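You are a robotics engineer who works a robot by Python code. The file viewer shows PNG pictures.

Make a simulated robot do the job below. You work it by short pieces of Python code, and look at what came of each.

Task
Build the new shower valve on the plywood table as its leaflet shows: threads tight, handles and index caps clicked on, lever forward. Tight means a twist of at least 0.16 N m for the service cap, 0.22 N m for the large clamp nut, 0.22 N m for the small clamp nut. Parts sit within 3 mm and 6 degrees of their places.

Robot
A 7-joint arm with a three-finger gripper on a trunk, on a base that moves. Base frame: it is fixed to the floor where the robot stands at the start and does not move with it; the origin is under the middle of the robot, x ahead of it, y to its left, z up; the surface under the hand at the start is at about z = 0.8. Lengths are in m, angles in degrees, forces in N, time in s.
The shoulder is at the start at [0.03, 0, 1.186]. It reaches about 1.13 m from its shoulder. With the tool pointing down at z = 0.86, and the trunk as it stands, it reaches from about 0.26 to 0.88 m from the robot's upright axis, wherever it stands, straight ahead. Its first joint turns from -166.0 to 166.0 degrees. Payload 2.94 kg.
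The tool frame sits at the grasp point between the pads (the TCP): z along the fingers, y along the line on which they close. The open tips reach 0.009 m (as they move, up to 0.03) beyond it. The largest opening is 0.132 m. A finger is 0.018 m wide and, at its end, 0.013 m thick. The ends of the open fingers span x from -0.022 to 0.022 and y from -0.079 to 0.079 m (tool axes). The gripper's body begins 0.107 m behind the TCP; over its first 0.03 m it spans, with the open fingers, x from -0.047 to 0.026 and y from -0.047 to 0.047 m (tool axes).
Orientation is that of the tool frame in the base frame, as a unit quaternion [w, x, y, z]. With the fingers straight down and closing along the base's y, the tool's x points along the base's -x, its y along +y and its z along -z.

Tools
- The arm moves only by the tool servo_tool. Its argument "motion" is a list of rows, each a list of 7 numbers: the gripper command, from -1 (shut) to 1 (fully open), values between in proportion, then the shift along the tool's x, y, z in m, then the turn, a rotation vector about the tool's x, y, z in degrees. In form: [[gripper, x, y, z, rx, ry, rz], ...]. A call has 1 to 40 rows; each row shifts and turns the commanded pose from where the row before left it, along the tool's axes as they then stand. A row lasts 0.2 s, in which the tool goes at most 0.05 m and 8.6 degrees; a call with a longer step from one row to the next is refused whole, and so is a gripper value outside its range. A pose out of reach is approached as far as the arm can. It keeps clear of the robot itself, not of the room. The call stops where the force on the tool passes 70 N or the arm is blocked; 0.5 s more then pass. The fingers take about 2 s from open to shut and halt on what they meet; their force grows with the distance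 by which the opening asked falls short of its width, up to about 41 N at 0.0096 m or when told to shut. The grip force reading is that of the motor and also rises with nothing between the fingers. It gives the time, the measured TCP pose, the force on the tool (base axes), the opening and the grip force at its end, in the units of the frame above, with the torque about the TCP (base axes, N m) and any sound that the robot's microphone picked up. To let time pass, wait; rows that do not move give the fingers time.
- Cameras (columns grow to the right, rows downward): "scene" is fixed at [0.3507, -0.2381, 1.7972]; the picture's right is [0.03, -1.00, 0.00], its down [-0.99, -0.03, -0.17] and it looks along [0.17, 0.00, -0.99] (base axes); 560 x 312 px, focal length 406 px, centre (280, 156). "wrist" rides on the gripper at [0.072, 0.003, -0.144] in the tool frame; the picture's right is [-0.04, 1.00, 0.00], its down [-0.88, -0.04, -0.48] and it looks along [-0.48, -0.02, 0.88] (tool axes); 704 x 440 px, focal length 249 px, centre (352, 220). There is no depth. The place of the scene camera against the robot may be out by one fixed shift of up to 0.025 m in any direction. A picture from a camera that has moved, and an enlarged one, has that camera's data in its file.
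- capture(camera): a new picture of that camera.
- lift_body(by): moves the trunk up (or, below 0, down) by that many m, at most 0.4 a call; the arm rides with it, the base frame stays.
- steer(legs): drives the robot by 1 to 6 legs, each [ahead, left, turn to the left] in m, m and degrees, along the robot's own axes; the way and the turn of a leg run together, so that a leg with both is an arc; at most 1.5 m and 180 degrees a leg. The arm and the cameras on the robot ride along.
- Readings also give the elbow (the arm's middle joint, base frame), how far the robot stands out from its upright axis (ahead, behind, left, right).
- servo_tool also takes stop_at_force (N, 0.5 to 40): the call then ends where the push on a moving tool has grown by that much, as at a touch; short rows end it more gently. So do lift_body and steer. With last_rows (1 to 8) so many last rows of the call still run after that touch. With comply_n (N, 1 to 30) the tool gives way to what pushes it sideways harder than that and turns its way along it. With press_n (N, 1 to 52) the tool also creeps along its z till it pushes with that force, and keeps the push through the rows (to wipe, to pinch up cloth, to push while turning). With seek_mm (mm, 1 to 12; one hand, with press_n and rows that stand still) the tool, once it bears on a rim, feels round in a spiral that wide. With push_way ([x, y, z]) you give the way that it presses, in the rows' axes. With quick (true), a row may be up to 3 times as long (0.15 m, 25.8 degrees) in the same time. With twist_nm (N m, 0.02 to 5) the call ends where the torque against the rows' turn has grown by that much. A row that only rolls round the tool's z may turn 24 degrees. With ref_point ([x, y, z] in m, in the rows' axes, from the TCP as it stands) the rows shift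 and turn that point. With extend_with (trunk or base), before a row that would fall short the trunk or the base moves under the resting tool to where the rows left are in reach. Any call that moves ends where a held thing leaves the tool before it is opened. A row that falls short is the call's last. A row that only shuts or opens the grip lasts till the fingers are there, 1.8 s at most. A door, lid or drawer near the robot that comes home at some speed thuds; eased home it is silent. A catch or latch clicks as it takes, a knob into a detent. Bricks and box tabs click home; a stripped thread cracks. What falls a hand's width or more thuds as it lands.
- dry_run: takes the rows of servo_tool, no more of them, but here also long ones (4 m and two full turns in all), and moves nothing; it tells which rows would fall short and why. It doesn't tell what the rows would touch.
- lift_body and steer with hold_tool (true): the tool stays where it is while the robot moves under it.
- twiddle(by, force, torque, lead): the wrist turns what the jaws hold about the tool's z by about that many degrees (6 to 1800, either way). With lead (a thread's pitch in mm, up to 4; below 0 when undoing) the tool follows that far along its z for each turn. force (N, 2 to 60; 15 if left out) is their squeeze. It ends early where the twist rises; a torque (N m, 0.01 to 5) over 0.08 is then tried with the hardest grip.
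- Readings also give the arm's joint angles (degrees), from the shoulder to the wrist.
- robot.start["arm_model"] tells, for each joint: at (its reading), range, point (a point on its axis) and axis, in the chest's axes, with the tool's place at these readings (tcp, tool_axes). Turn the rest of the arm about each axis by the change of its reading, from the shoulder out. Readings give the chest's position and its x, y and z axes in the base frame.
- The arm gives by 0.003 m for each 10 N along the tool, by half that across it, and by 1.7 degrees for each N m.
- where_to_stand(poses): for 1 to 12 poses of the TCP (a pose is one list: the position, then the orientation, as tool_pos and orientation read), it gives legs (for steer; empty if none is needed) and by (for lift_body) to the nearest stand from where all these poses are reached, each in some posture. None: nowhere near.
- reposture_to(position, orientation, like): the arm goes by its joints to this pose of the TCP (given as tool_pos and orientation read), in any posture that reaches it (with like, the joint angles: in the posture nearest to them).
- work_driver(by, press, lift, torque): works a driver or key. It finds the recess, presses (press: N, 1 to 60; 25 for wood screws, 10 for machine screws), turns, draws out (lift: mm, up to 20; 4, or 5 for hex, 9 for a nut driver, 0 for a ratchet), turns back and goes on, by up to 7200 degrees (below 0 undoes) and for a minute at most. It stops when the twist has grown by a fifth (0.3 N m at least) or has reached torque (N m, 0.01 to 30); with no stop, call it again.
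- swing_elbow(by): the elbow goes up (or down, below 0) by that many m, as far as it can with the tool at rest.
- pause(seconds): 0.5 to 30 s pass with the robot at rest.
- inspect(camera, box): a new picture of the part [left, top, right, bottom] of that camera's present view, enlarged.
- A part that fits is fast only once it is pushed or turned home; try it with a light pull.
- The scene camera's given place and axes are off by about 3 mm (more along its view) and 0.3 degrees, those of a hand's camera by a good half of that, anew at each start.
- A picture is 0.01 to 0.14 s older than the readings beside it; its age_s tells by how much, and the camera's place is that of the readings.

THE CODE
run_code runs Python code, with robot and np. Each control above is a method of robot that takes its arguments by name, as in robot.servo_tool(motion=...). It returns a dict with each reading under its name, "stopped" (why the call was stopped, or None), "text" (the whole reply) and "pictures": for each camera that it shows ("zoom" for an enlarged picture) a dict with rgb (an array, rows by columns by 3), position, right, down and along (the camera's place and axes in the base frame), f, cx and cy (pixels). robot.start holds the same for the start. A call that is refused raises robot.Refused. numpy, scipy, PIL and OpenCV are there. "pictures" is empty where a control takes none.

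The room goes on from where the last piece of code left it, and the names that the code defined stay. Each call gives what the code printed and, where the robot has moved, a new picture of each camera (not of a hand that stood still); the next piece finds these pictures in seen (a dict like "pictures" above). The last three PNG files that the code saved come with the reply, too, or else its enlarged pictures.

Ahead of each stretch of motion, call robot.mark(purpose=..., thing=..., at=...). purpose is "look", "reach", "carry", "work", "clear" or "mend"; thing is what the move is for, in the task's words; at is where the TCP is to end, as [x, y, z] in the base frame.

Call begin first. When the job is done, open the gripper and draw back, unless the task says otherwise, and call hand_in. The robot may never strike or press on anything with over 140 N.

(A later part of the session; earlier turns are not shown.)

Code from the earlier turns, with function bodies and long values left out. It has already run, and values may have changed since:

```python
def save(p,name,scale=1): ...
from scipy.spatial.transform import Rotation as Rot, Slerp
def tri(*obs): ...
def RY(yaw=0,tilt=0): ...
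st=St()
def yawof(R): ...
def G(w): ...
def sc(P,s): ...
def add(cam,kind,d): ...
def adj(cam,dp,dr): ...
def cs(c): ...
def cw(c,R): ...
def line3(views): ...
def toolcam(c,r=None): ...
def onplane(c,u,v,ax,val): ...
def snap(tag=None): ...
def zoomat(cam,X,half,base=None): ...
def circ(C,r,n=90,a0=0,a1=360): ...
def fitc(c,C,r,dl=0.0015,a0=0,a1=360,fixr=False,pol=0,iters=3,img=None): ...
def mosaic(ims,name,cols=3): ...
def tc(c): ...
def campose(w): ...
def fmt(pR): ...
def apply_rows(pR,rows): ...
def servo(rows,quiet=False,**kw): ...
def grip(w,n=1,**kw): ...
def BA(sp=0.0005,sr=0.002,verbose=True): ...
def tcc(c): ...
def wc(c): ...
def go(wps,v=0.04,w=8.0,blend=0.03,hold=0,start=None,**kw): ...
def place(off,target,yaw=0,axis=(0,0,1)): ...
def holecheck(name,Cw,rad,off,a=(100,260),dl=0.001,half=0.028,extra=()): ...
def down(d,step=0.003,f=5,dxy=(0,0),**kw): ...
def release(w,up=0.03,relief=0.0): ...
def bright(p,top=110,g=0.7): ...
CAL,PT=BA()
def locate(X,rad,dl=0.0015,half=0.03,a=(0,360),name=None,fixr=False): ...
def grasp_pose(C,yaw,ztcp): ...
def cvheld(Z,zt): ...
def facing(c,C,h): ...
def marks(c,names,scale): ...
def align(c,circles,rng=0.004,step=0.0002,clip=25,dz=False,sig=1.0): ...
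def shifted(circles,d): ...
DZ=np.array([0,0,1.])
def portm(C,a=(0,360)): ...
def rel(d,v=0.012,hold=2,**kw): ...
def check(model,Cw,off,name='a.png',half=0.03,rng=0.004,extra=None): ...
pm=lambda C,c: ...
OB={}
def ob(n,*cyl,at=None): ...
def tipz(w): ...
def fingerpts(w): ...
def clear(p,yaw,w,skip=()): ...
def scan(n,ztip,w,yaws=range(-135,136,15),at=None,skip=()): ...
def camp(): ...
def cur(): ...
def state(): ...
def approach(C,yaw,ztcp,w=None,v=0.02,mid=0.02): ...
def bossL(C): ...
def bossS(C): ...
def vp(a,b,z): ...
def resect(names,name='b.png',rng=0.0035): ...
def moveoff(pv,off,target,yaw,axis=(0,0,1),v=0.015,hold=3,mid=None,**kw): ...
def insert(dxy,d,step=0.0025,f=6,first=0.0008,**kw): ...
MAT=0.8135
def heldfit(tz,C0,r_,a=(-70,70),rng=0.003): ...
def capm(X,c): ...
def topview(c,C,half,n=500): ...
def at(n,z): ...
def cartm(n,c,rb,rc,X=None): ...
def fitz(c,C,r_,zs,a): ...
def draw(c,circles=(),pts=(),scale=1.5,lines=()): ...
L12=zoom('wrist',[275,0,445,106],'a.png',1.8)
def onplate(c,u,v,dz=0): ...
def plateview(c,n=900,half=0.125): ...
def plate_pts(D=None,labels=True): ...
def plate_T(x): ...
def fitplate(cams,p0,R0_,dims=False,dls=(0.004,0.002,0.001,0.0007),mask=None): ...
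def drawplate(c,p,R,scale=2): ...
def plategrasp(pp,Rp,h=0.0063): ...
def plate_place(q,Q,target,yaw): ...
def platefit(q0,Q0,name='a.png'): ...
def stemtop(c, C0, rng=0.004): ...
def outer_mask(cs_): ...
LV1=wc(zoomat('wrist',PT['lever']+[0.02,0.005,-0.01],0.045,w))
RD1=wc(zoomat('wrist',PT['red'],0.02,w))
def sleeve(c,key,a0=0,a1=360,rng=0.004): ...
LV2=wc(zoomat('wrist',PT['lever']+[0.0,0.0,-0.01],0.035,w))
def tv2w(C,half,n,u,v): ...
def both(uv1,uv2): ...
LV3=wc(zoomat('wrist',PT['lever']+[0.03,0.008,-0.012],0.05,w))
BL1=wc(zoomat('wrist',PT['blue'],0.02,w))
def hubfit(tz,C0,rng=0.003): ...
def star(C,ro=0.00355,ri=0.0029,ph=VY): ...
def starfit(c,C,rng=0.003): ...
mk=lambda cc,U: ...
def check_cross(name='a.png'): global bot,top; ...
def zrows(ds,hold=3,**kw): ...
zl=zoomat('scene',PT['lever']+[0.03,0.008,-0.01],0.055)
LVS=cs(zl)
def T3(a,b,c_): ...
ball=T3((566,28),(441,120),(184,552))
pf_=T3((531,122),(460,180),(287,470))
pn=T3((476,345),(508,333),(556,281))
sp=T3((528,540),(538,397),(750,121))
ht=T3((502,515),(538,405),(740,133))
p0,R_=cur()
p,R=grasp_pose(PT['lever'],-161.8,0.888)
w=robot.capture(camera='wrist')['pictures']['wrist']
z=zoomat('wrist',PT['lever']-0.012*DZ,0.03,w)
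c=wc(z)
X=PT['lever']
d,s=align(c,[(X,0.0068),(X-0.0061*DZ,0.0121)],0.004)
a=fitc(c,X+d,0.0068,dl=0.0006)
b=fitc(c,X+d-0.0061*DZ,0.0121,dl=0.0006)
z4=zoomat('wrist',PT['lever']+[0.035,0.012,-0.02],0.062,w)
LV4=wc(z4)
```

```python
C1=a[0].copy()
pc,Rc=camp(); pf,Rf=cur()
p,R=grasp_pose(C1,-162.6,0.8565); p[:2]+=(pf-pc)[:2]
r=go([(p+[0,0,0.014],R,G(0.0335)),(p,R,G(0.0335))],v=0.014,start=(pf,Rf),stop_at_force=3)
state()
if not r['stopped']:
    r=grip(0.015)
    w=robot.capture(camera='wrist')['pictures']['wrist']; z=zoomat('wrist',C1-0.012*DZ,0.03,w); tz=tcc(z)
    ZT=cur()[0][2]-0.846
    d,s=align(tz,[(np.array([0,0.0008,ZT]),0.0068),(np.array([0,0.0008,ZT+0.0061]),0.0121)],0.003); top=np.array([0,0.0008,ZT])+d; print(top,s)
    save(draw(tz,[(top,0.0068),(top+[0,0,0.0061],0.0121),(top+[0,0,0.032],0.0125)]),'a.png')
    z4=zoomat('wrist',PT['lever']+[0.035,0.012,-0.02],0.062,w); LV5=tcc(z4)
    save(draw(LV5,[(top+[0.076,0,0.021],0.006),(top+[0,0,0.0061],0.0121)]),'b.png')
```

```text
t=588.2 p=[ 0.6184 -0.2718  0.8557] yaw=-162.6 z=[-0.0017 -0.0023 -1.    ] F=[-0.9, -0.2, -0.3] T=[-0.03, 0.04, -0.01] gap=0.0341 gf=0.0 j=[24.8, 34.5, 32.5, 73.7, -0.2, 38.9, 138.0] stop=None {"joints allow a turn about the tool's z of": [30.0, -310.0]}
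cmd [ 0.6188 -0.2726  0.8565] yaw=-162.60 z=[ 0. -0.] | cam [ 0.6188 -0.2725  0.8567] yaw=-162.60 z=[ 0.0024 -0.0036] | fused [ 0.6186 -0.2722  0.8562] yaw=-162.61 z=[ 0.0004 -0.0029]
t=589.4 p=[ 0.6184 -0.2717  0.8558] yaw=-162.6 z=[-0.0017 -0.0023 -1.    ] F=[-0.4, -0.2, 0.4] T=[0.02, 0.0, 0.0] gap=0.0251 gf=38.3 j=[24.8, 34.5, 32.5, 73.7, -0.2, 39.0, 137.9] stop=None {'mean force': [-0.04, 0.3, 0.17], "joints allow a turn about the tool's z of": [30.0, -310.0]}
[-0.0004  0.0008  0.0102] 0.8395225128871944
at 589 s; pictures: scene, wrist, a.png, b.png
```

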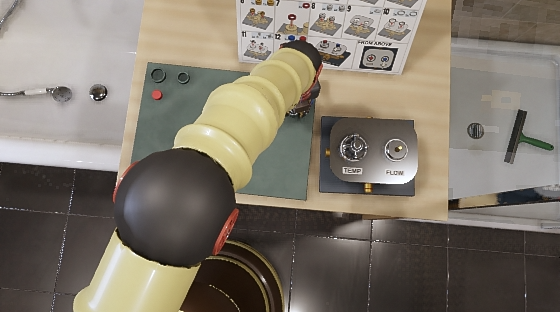

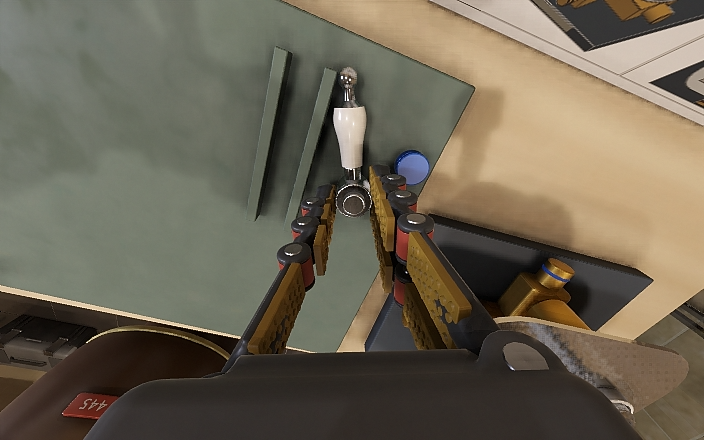

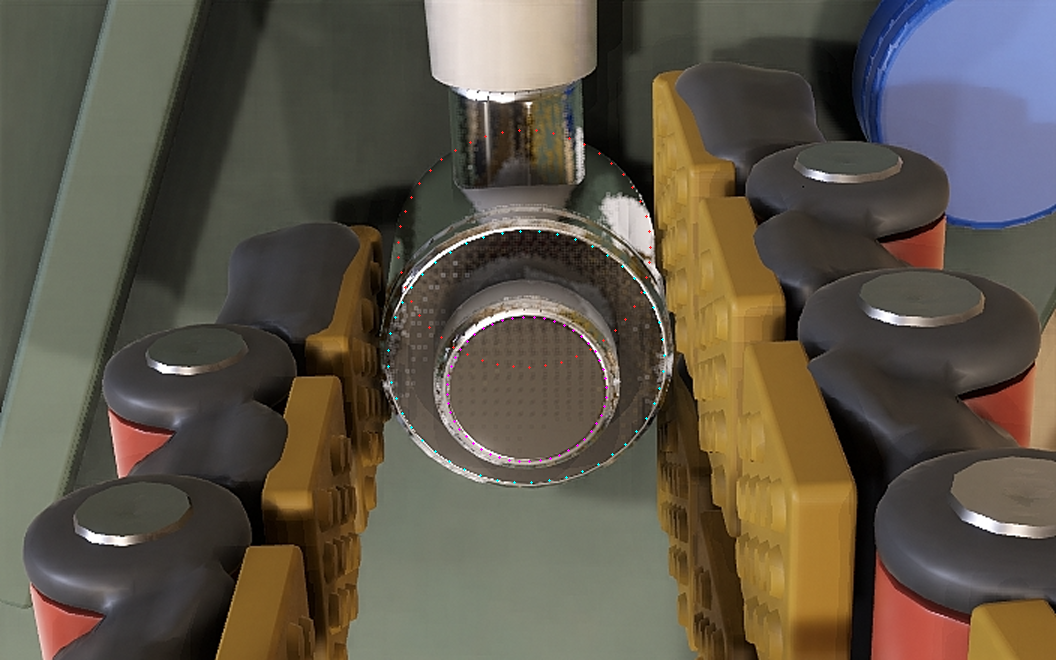

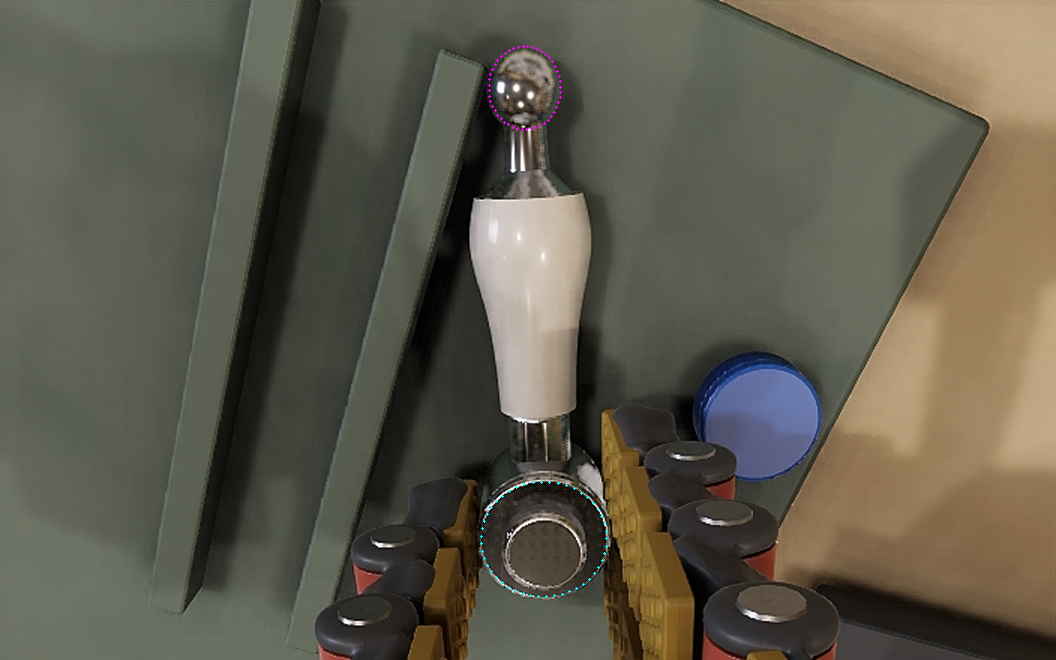

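```python
BL2=wc(zoomat('wrist',PT['blue'],0.02,w))
LTOP0=top.copy()
robot.mark(purpose='carry',thing='lever',at=[0.5112,-0.504,0.954])
p0,R_=cur()
p,R=place(top+[0,0,0.0328],[0.5112,-0.5045,0.975],-1.3)
r=go([(p0+[0,0,0.055],None,None),(np.array([0.60,-0.31,1.005]),RY(-118),None),(np.array([0.555,-0.42,1.025]),RY(-58),None),(p+[0,0,0.004],R,None),(p,R,None)],v=0.04,w=8.2,blend=0.035,hold=2)
state()
w=robot.capture(camera='wrist')['pictures']['wrist']; pc,Rc=camp()
z=zoomat('wrist',pc+Rc.apply(top+[0,0,0.012]),0.03,w); tz=tcc(z)
d,s=align(tz,[(top,0.0068),(top+[0,0,0.0061],0.0121)],0.003); top=top+d; print(top,s)
save(draw(tz,[(top,0.0068),(top+[0,0,0.0061],0.0121),(top+[0,0,0.032],0.0125)]),'a.png')
z4=zoomat('wrist',pc+Rc.apply(top+[0.035,0,0.02]),0.062,w); LV6=tcc(z4)
save(draw(LV6,[(top+[0.076,0,0.021],0.006),(top+[0,0,0.0061],0.0121)]),'b.png')
z2=zoomat('wrist',[0.511,-0.504,0.912],0.042,w); c=wc(z2); save(z2,'c.png',1.5)
```

```text
t=594.7 p=[ 0.5102 -0.5049  1.0188] yaw=-1.6 z=[ 0.  0. -1.] F=[-0.1, 0.0, -0.3] T=[0.0, -0.02, -0.02] gap=0.0251 gf=37.8 j=[46.5, 30.5, 23.5, 68.6, 0.1, 56.9, -45.0] stop=None {'mean force': [0.15, -0.24, -0.98], "joints allow a turn about the tool's z of": [210.0, -120.0]}
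cmd [ 0.5107 -0.5053  1.018 ] yaw=-1.30 z=[-0.  0.] | cam [ 0.5106 -0.5045  1.0185] yaw=-1.56 z=[-0.0007 -0.0012] | fused [ 0.5104 -0.5047  1.0186] yaw=-1.58 z=[-0.0003 -0.0006]
[-0.0005  0.0008  0.0102] 0.6358800679838299
at 595 s; pictures: scene, wrist, a.png, b.png, c.png
```

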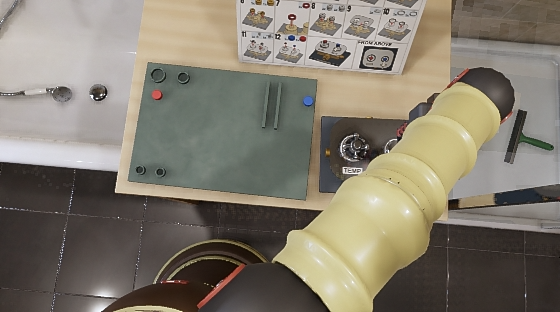

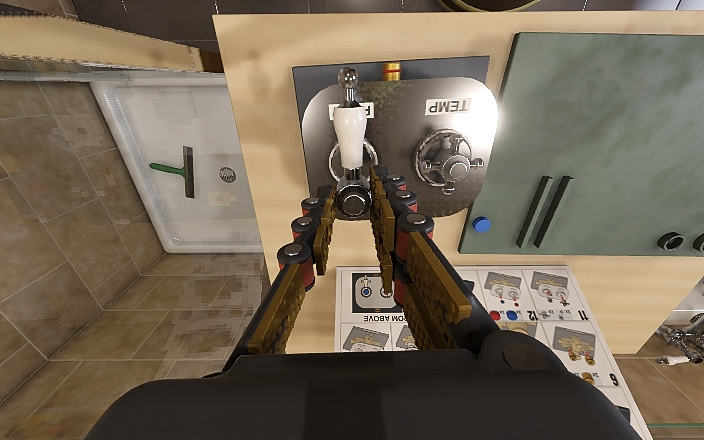

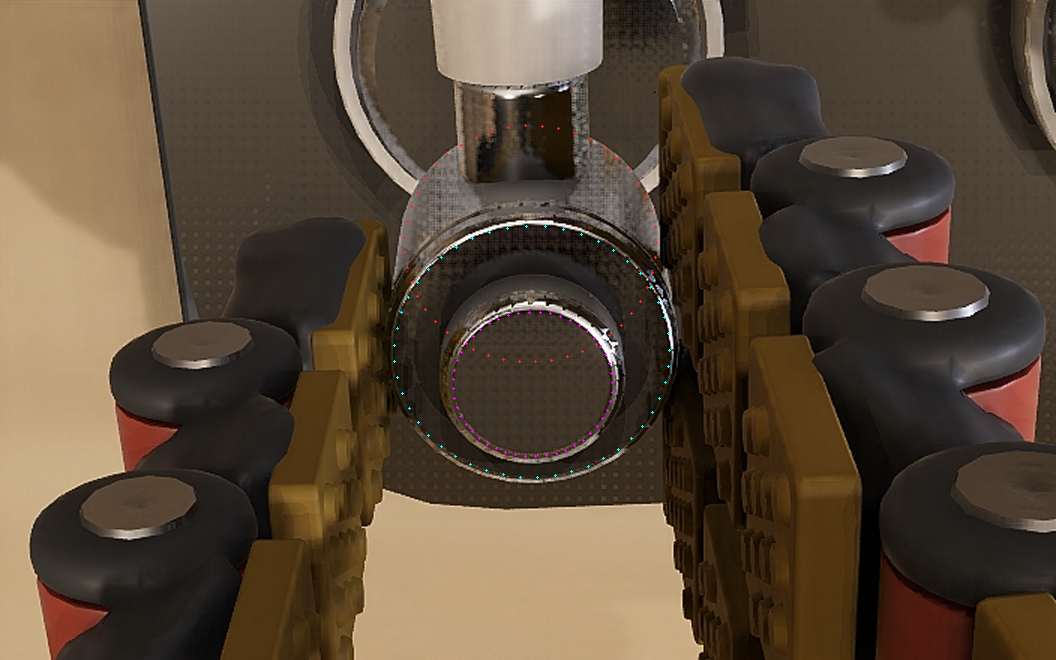

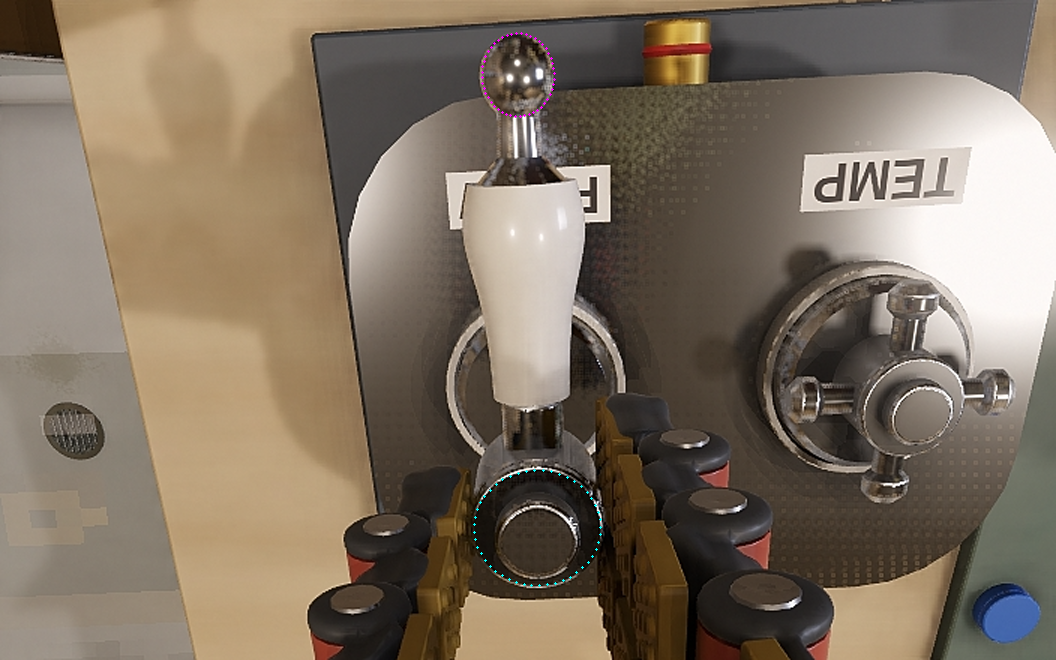

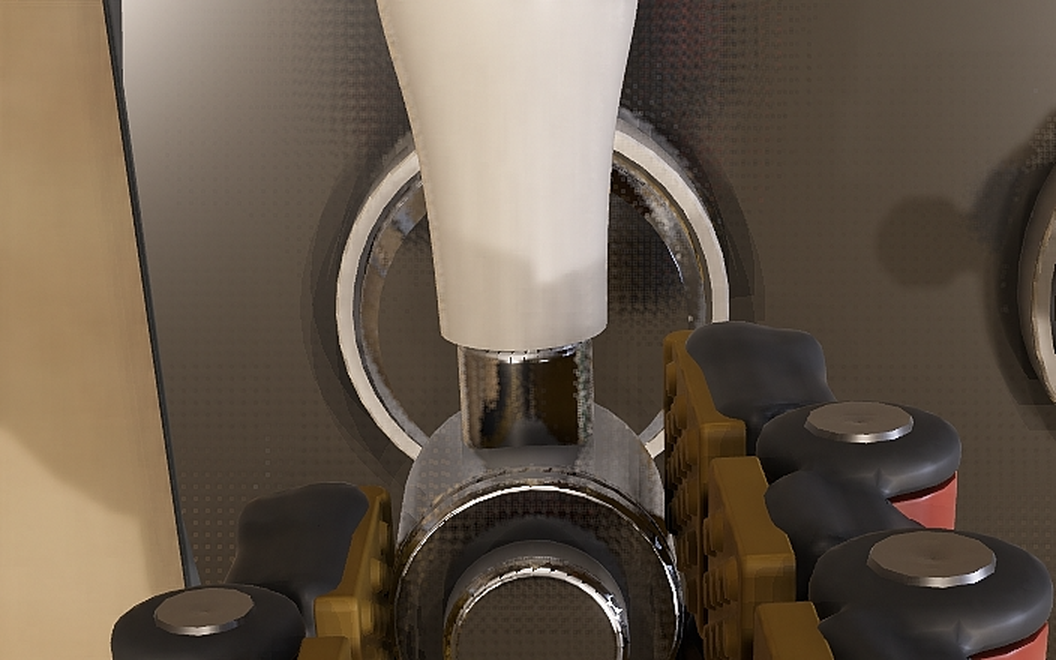

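```python
def smallfit(c,C0,arcs=((60,130),(225,265))):
    Cs=np.r_[C0[:2],0.910]; Cr=np.r_[C0[:2],0.9005]
    m=[(Cs,0.0199,*k) for k in arcs]+[(Cr,0.0258,*k) for k in arcs]+[(Cr,0.0229,*k) for k in arcs]
    d,s=align(c,m,0.003,0.0002)
    d1,s1=align(c,[(k[0]+d,*k[1:]) for k in m[:len(arcs)]],0.0007,0.0001); d2,s2=align(c,[(k[0]+d,*k[1:]) for k in m[len(arcs):]],0.0007,0.0001)
    print('sleeve',Cs+d+d1,round(s1,2),'ring',Cr+d+d2,round(s2,2)); return Cs+d+d1,Cr+d+d2
Cs,Cr=smallfit(c,PT['pS'],((85,135),(230,310)))
zc=zoomat('wrist',[0.512,-0.408,0.935],0.036,w); cc=wc(zc)
X=np.array([0.5125,-0.408,0.9435]); d,s=align(cc,[(X,0.0068),(X-0.0061*DZ,0.0121)],0.004,dz=False); XC=X+d; print('cross top',XC,s)
fl=fitc(cc,np.r_[XC[:2],0.9005],0.0297,dl=0.0015,a0=190,a1=330); print('large ring',fl)
save(draw(c,[(Cs,0.0199),(Cr,0.0258),(Cr,0.0229)]),'a.png'); save(draw(cc,[(XC,0.0068),(XC-0.0061*DZ,0.0121),(fl[0],fl[1])]),'b.png')
zp=zoomat('wrist',[0.50,-0.456,0.892],0.11,w)
pp,Rp,_=fitplate([wc(zp)],np.array([0.5122,-0.456,0.892]),Rot.from_euler('z',-1.3,degrees=True),mask=mk,dls=(0.002,0.001,0.0007)); save(drawplate(wc(zp),pp,Rp,1.5),'c.png')
```

```text
sleeve [ 0.5123 -0.5038  0.91  ] 0.48 ring [ 0.5129 -0.5038  0.9005] 0.72
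cross top [ 0.514  -0.4087  0.9435] 0.7624125268056917
large ring (array([ 0.5153, -0.4077,  0.9005]), np.float64(0.030168553103484257), 0.95)
plate [ 0.5132 -0.4562  0.8932] normal [ 0.0196 -0.0002  0.9998] a-axis [ 0.9995 -0.0253 -0.0196] dims [0.075 0.1   0.027 0.023 0.048] n 36 med 0.03
at 595 s; pictures: a.png, b.png, c.png
```

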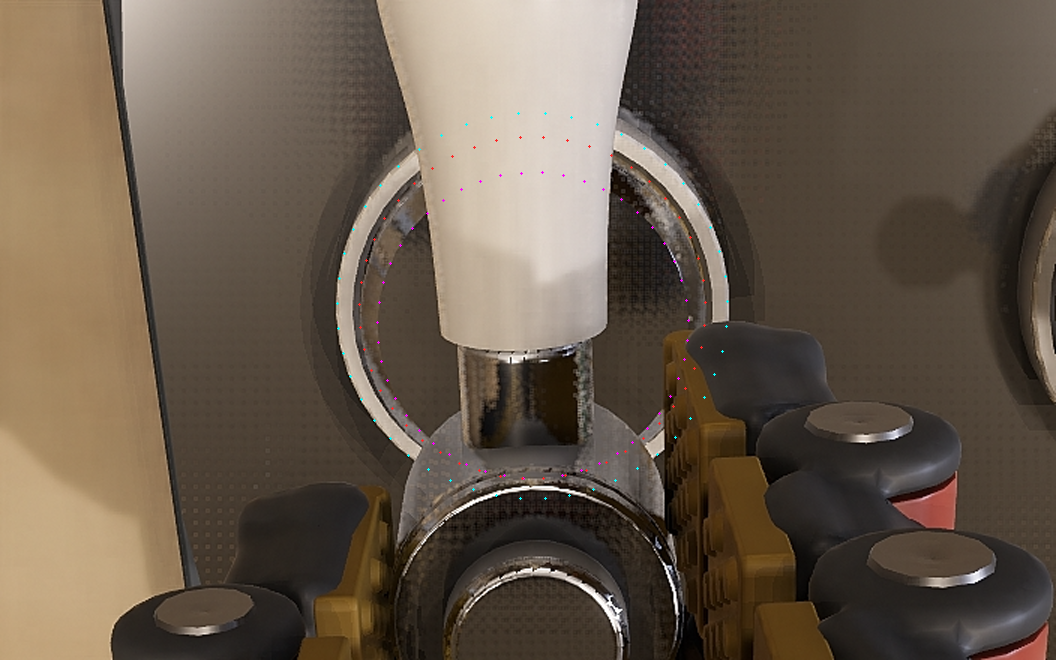

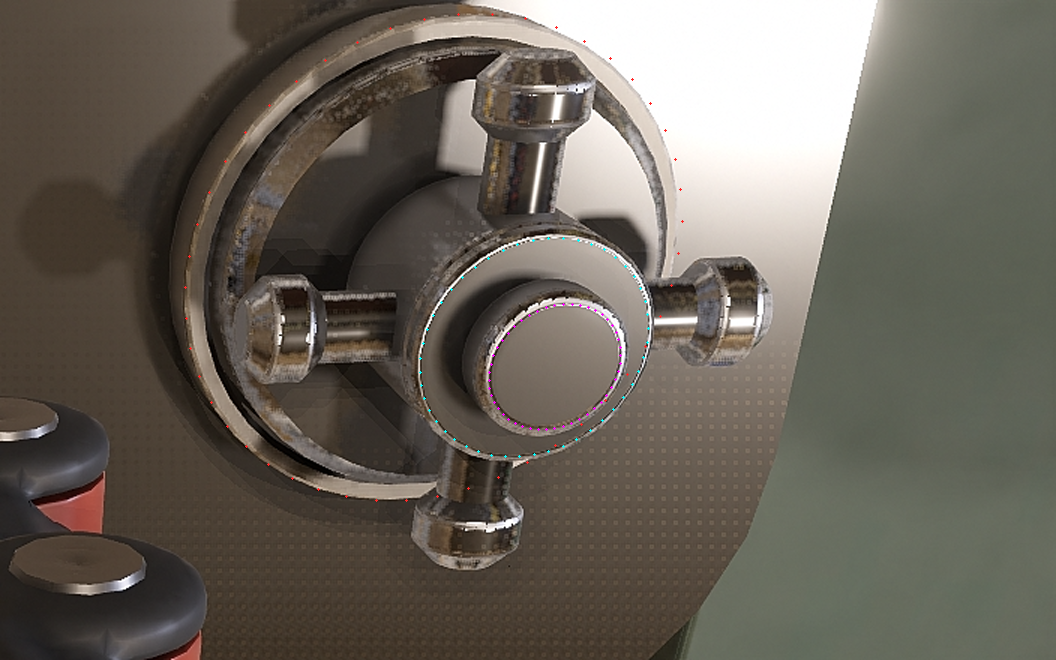

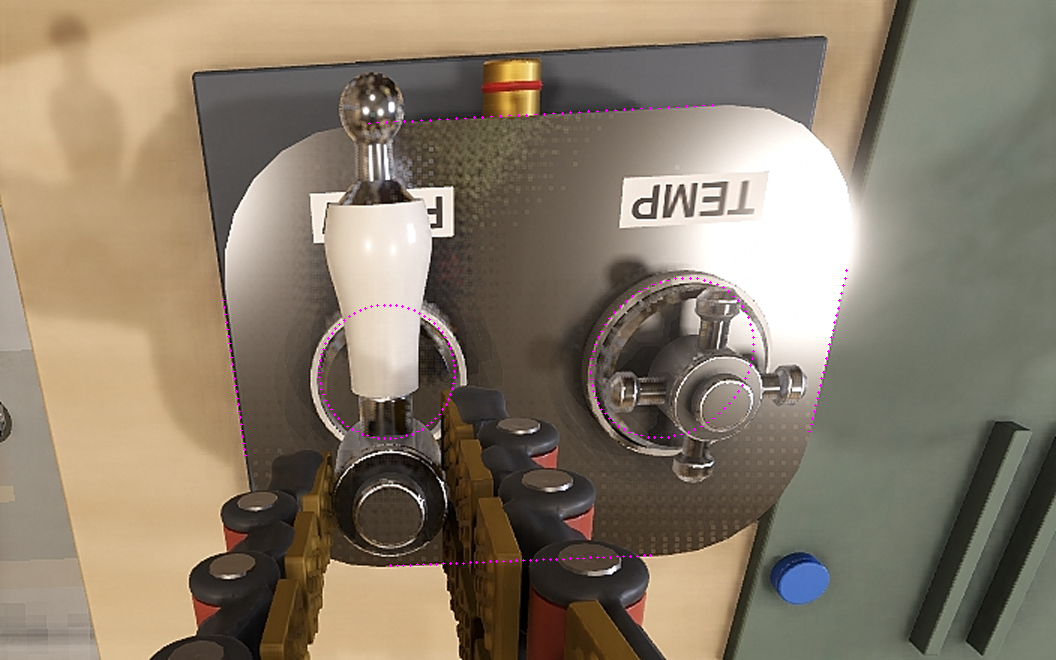

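```python
SS_=np.array([0.5124,-0.5047]); DSS=SS_-Cs[:2]; DRS=SS_-Cr[:2]; DCS=SS_-XC[:2]
offb=top+[0.0001,0,0.0328]
r=moveoff(camp(),offb,[*SS_,0.9358],-1.4,v=0.018,mid=0.018,hold=2)
def check_lever(name='a.png'):
    global top
    w=robot.capture(camera='wrist')['pictures']['wrist']; pc,Rc=camp()
    z2=zoomat('wrist',[0.508,-0.504,0.915],0.04,w); c=wc(z2)
    s1,r1=smallfit(c,Cs,((120,145),(215,245)))
    zc=zoomat('wrist',[0.512,-0.408,0.935],0.036,w); cc=wc(zc)
    d,s=align(cc,[(XC,0.0068),(XC-0.0061*DZ,0.0121)],0.004); print('cross top',XC+d,round(s,2))
    tz=tcc(z2); d2,s=align(tz,[(top,0.0068),(top+[0,0,0.0061],0.0121)],0.002); print('held shift',d2,round(s,2))
    Xb=pc+Rc.apply(offb+d2); print('bottom',Xb,'need',s1[:2]+DSS-Xb[:2],r1[:2]+DRS-Xb[:2],XC[:2]+d[:2]+DCS-Xb[:2],'yaw',yawof(Rc))
    save(draw(c,[(s1,0.0199),(r1,0.0258),(r1,0.0229)]),name)
check_lever()
```

```text
t=595.9 p=[ 0.5125 -0.5058  0.9787] yaw=-1.1 z=[ 0.002 -0.    -1.   ] F=[-0.6, -0.3, -0.2] T=[0.03, -0.01, 0.03] gap=0.0251 gf=37.8 j=[46.5, 33.1, 24.8, 68.0, 0.1, 53.8, -45.4] stop=None {'mean force': [0.13, -0.21, -0.7], "joints allow a turn about the tool's z of": [210.0, -120.0]}
sleeve [ 0.5103 -0.5041  0.91  ] 0.76 ring [ 0.5104 -0.5045  0.9005] 0.77
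cross top [ 0.5121 -0.409   0.9435] 0.81
held shift [-0. -0.  0.] 0.67
bottom [ 0.5114 -0.5057  0.9362] need [-0.0009  0.0007] [-0.0015  0.0003] [-0.0008  0.0007] yaw -1.1267837722306462
at 596 s; pictures: scene, wrist, a.png
```

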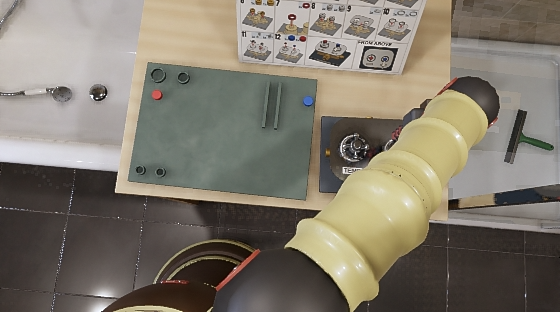

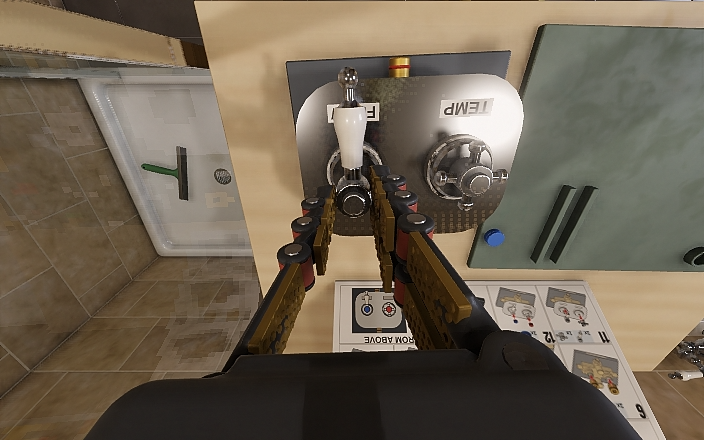

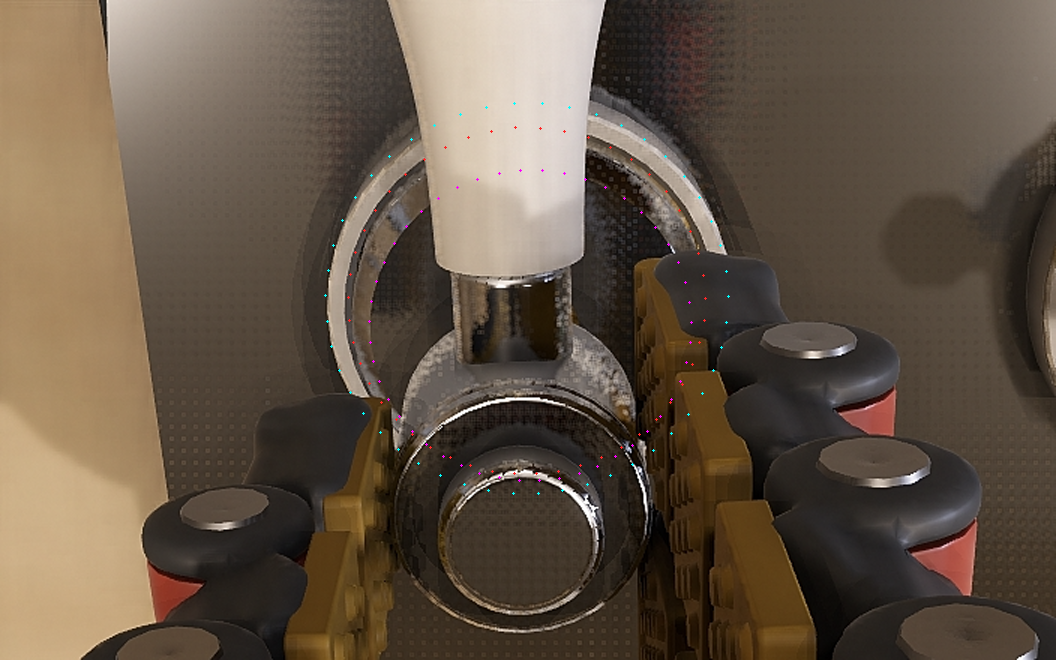

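```python
r=insert([-0.0007,0.0005],0.0278,step=0.0025,f=7,first=0.0005)
state(); check_lever()
```

```text
t=598.6 p=[ 0.5103 -0.5052  0.9529] yaw=-1.1 z=[ 0.002 -0.    -1.   ] F=[0.1, 2.5, 4.9] T=[0.03, 0.14, 0.0] gap=0.0251 gf=38.1 j=[46.6, 34.6, 25.7, 67.9, 0.1, 51.6, -45.5] stop=None {"joints allow a turn about the tool's z of": [210.0, -120.0], 'heard': 'snap'}
cmd [ 0.5111 -0.5056  0.9512] yaw=-1.14 z=[-0.0007 -0.0002] | cam [ 0.5104 -0.5052  0.9532] yaw=-1.24 z=[-0.0026  0.0009] | fused [ 0.5104 -0.5052  0.9531] yaw=-1.19 z=[-0.0003  0.0004]
sleeve [ 0.5111 -0.5032  0.91  ] 0.57 ring [ 0.5112 -0.5037  0.9005] 0.62
cross top [ 0.5128 -0.4087  0.9435] 0.81
held shift [-0. -0.  0.] 0.69
bottom [ 0.5108 -0.5044  0.9102] need [0.0004 0.0002] [-0.0001 -0.0002] [ 0.0004 -0.0003] yaw -1.2424170481191283
at 599 s; pictures: scene, wrist, a.png
```

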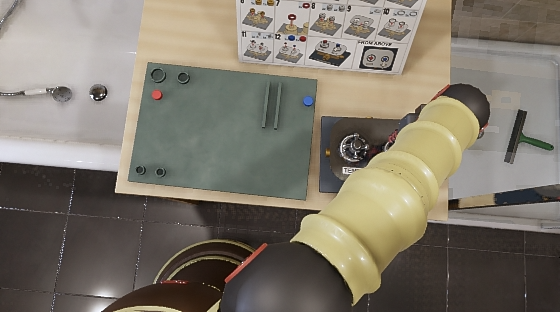

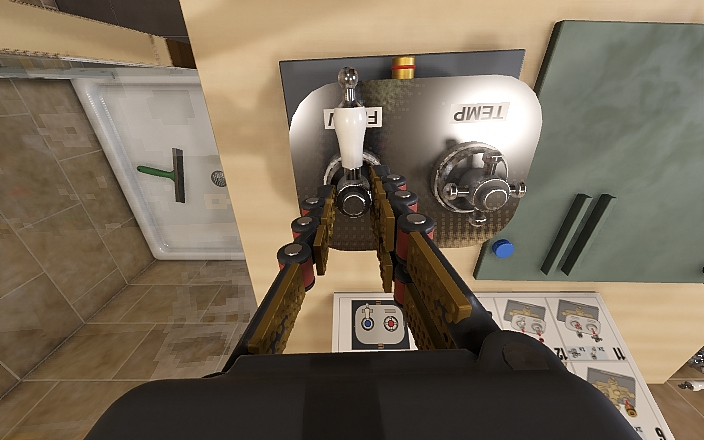

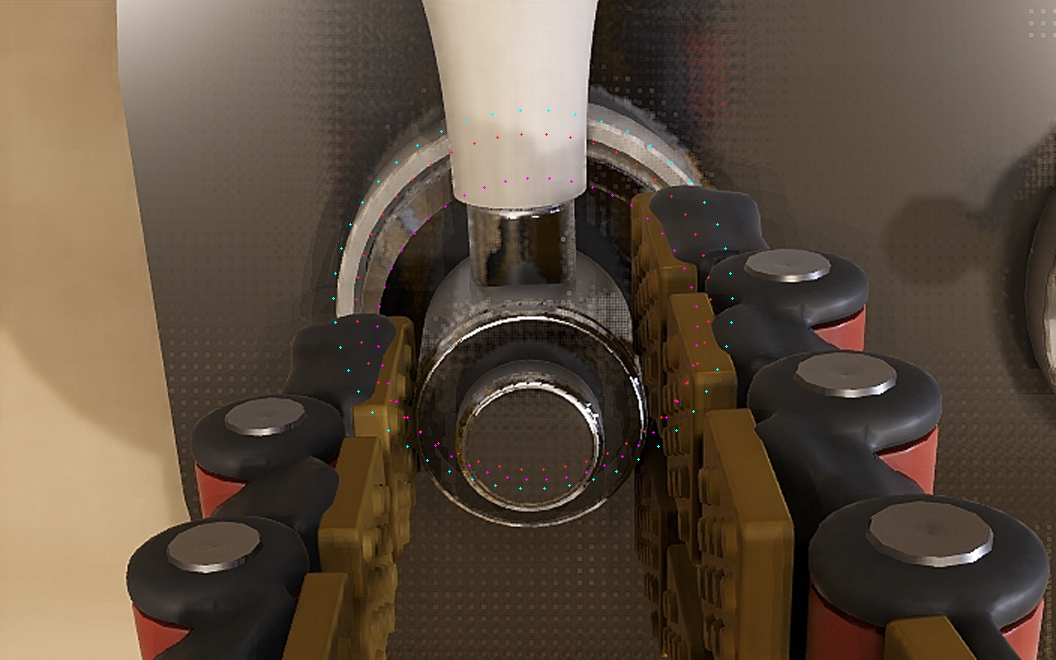

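```python
robot.mark(purpose='work',thing='lever',at=[0.5104,-0.5052,0.953])
r=zrows([0.001,0.0014],2)
fz=r['mean force'][2] if 'mean force' in r else r['wrist_force'][2]
up=(fz+3.5)/2100; print(up)
r=zrows([-up/4]*4,3); state(); check_lever()
```

```text
t=599.5 p=[ 0.5104 -0.5049  0.9521] yaw=-1.1 z=[-0.004  0.    -1.   ] F=[-2.3, 6.0, 7.7] T=[0.05, 0.17, 0.01] gap=0.0251 gf=38.0 j=[46.5, 35.0, 25.6, 67.5, 0.0, 51.9, -45.4] stop=None {'mean force': [-1.81, 5.74, 7.99], "joints allow a turn about the tool's z of": [210.0, -120.0]}
0.0054714285714285715
t=601.0 p=[ 0.5104 -0.5049  0.9521] yaw=-1.1 z=[-0.002  0.    -1.   ] F=[-0.1, 3.5, -2.8] T=[-0.01, 0.02, 0.01] gap=0.0251 gf=38.2 j=[46.5, 34.5, 25.7, 68.0, 0.0, 51.6, -45.4] stop=None {'mean force': [0.35, 3.58, -2.56], "joints allow a turn about the tool's z of": [210.0, -120.0]}
cmd [ 0.5111 -0.5056  0.9543] yaw=-1.14 z=[-0.0007 -0.0002] | cam [ 0.5103 -0.5056  0.9516] yaw=-1.02 z=[-0.0062 -0.0001] | fused [ 0.5104 -0.5053  0.9518] yaw=-1.08 z=[-0.0041 -0.0001]
sleeve [ 0.5103 -0.5041  0.91  ] 0.55 ring [ 0.5107 -0.5047  0.9005] 0.6
cross top [ 0.5119 -0.4101  0.9435] 0.81
held shift [-0.0001 -0.      0.    ] 0.68
bottom [ 0.5106 -0.5048  0.9085] need [-0.0002 -0.0002] [-0.0003 -0.0008] [-0.0003 -0.0013] yaw -1.0166350231723247
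at 601 s; pictures: scene, wrist, a.png
```

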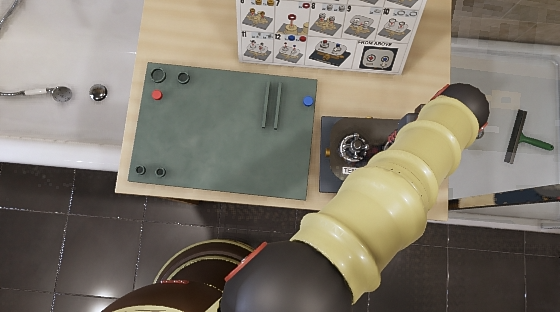

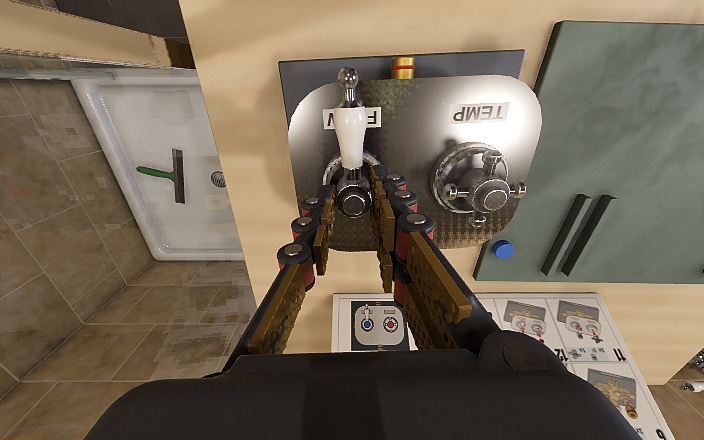

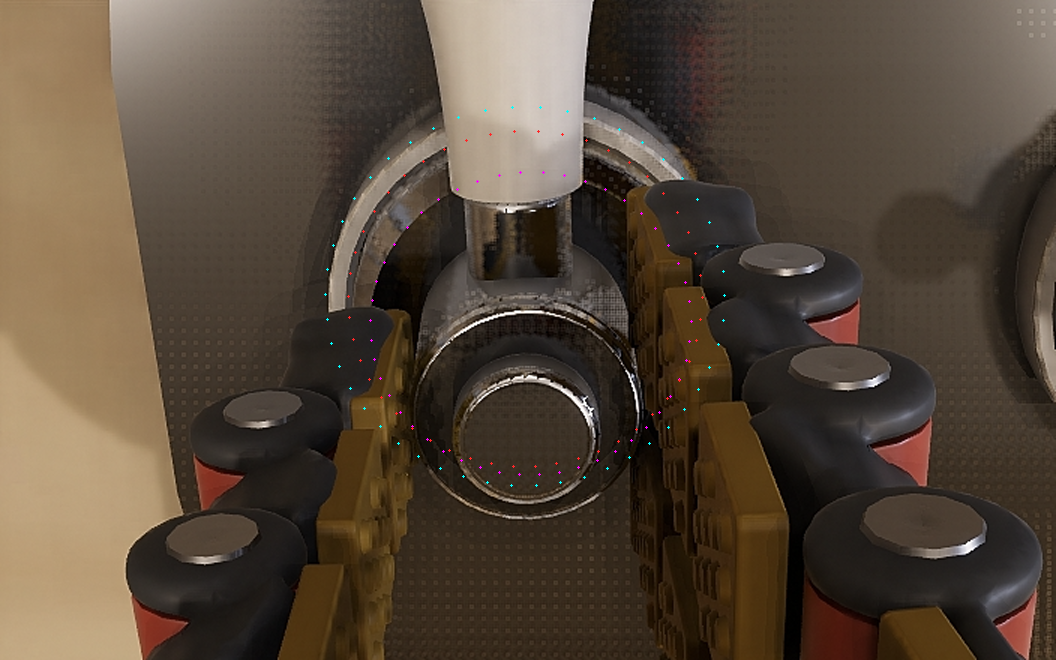

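```python
r=servo([[st.g,0,0.0005,-0.0008,0,0,0]]+[[st.g,0,0,0,0,0,0]]*3); state()
scan('blue',0.815,0.034,yaws=range(-90,91,15),skip=('lever',)); scan('red',0.815,0.034,yaws=range(-90,91,15))
for cam_ in (BL1,BL2):
    d,s=align(cam_,[(PT['blue'],0.0108)],0.004); print(fitc(cam_,PT['blue']+d,0.0108,dl=0.0006),s)
d,s=align(RD1,[(PT['red'],0.0108)],0.005); print(fitc(RD1,PT['red']+d,0.0108,dl=0.0006),s)
mosaic([BL1['rgb'],BL2['rgb'],RD1['rgb']],'a.png',2)
```

```text
t=601.9 p=[ 0.5104 -0.5049  0.9521] yaw=-1.1 z=[-0.002  0.    -1.   ] F=[0.2, -0.2, -8.1] T=[-0.07, 0.03, 0.02] gap=0.0251 gf=38.1 j=[46.5, 34.2, 25.8, 68.2, 0.0, 51.4, -45.3] stop=None {'mean force': [1.07, 0.53, -6.4], "joints allow a turn about the tool's z of": [210.0, -120.0]}
cmd [ 0.5111 -0.5051  0.9551] yaw=-1.14 z=[-0.0007 -0.0002] | cam [ 0.5104 -0.5055  0.9515] yaw=-1.02 z=[-0.006  -0.0011] | fused [ 0.5104 -0.5052  0.9518] yaw=-1.08 z=[-0.004  -0.0005]
blue [(-90, 0.0437, 'rails'), (-75, 0.036, 'rails'), (-60, 0.0307, 'rails'), (-45, 0.0282, 'rails'), (-30, 0.0284, 'rails'), (-15, 0.0315, 'rails'), (0, 0.0334, 'rails'), (15, 0.0293, 'rails'), (30, 0.0279, 'rails'), (45, 0.0294, 'rails'), (60, 0.0336, 'rails'), (75, 0.0404, 'rails'), (90, 0.0478, 'rails')]
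red [(-90, 0.0025, 'wtip'), (-75, 0.0011, 'wtip'), (-60, -0.0036, 'wtip'), (-45, -0.0041, 'wtip'), (-30, 0.0024, 'wtip'), (-15, 0.0079, 'wtip'), (0, 0.0138, 'wtip'), (15, 0.0209, 'wtip'), (30, 0.0167, 'wtip'), (45, 0.0093, 'wtip'), (60, 0.0033, 'wtip'), (75, 0.0011, 'wtip'), (90, 0.0025, 'wtip')]
(array([ 0.6465, -0.3105,  0.8241]), np.float64(0.011299694638443361), 0.9416666666666667) 0.3841969802170246
(array([ 0.6469, -0.3107,  0.8241]), np.float64(0.011154208684374752), 0.9333333333333333) 0.37831629674679274
(array([0.6532, 0.0711, 0.8236]), np.float64(0.011231871299141662), 0.6166666666666667) 0.32300329548246753
at 602 s; pictures: scene, wrist, a.png
```

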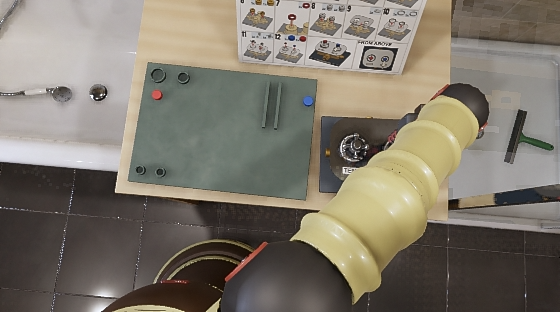

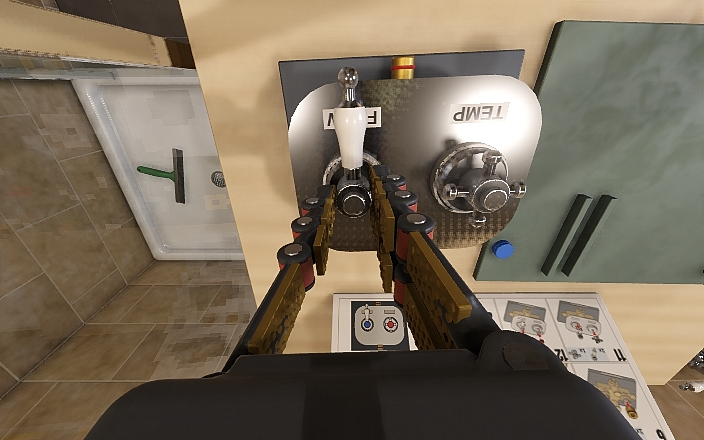

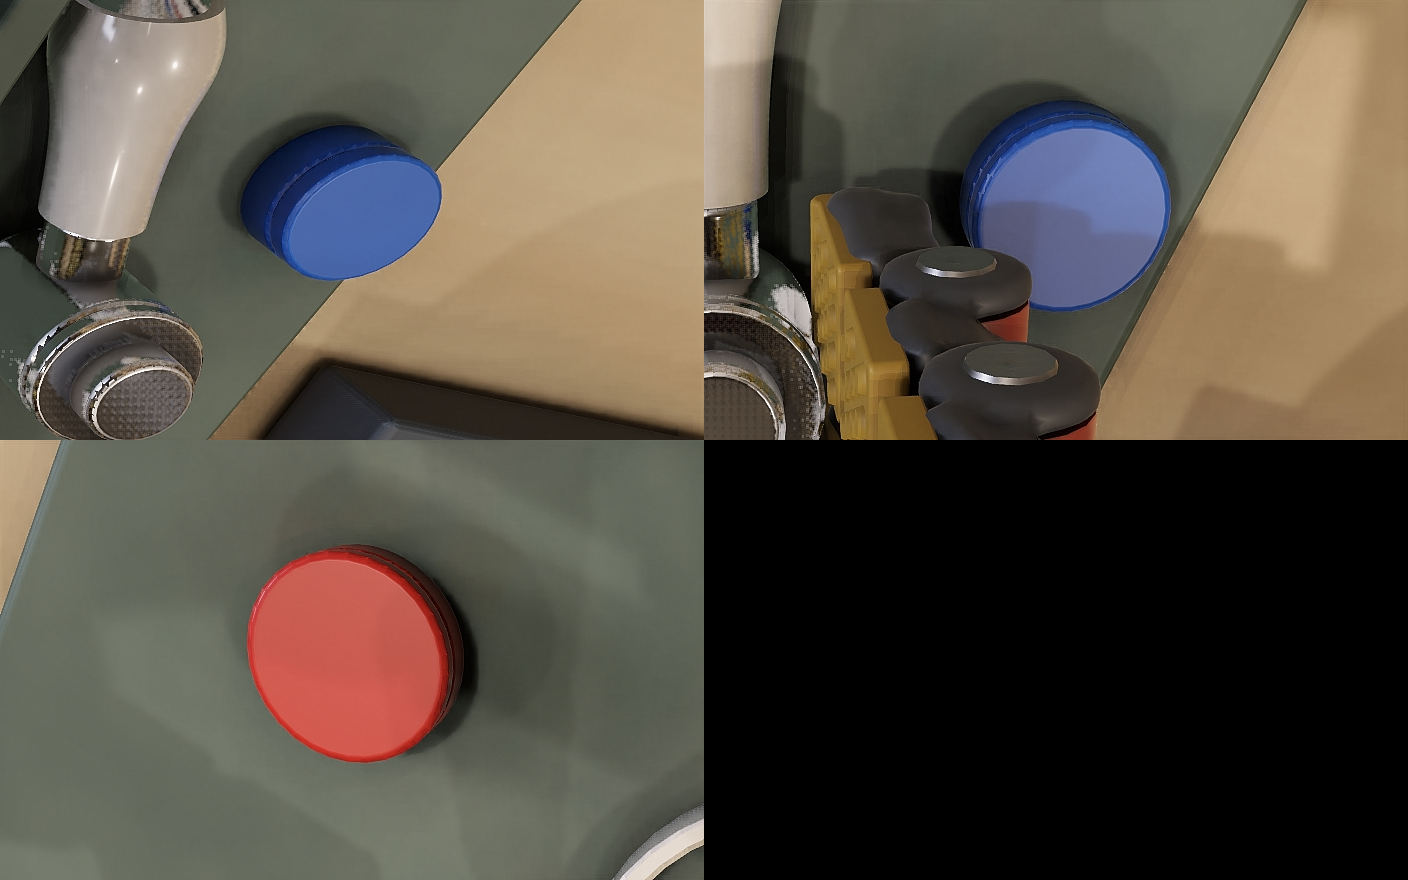

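```python
OB.pop('lever',None)
PT['blue']=np.array([0.6467,-0.3103,0.8241]); PT['red']=np.array([0.6537,0.0708,0.8241])
robot.mark(purpose='clear',thing='lever',at=[0.5104,-0.505,0.995])
r=servo([[st.g,0,0,0.002,0,0,0],[G(0.035),0,0,0,0,0,0]])
p0,R_=cur()
p,R=grasp_pose(PT['blue'],-1,0.872)
robot.mark(purpose='reach',thing='blue index cap',at=[0.6467,-0.311,0.846])
r=go([(p0+[0,0,0.05],None,G(0.035)),(p+[-0.008,-0.015,0.115],R,G(0.035)),(p,R,G(0.035))],v=0.04,blend=0.035,hold=2)
state()
w=robot.capture(camera='wrist')['pictures']['wrist']; z=zoomat('wrist',PT['blue'],0.025,w); c=wc(z)
def capfit(c,C0,rng=0.004):
    C0=np.array(C0,float); sg=1 if c['along'][2]<0 else -1
    d,s=align(c,[(C0,0.0112),(C0-sg*0.0007*DZ,0.0119)],rng); f=fitc(c,C0+d,0.0112,dl=0.0005); print('cap',C0+d,round(s,2),f); return f
f=capfit(c,PT['blue'])
save(draw(c,[(f[0],f[1]),(np.r_[f[0][:2],MAT+0.0005],0.0119)]),'a.png')
```

```text
t=602.9 p=[ 0.5108 -0.5053  0.9524] yaw=-1.1 z=[-0.004  0.    -1.   ] F=[0.0, -0.5, -1.0] T=[0.0, 0.02, -0.04] gap=0.0352 gf=0.2 j=[46.4, 34.5, 25.7, 67.9, -0.1, 51.7, -45.3] stop=None {"joints allow a turn about the tool's z of": [210.0, -120.0]}
t=605.6 p=[ 0.6482 -0.31    0.8738] yaw=-1.0 z=[ 0.004 -0.    -1.   ] F=[-0.1, 0.9, 0.4] T=[-0.01, -0.01, 0.0] gap=0.0352 gf=0.1 j=[26.8, 39.1, 28.6, 67.3, 0.2, 44.5, -25.8] stop=None {'mean force': [0.49, 0.06, -0.87], "joints allow a turn about the tool's z of": [190.0, -140.0]}
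cmd [ 0.6467 -0.3111  0.872 ] yaw=-1.00 z=[0. 0.] | cam [ 0.6472 -0.3111  0.8736] yaw=-1.10 z=[ 0.0003 -0.0004] | fused [ 0.6477 -0.3106  0.8737] yaw=-1.06 z=[ 0.0021 -0.0002]
cap [ 0.6468 -0.3095  0.8241] 0.5 (array([ 0.6468, -0.3093,  0.8241]), np.float64(0.011608499544080384), 0.7333333333333333)
at 606 s; pictures: scene, wrist, a.png
```

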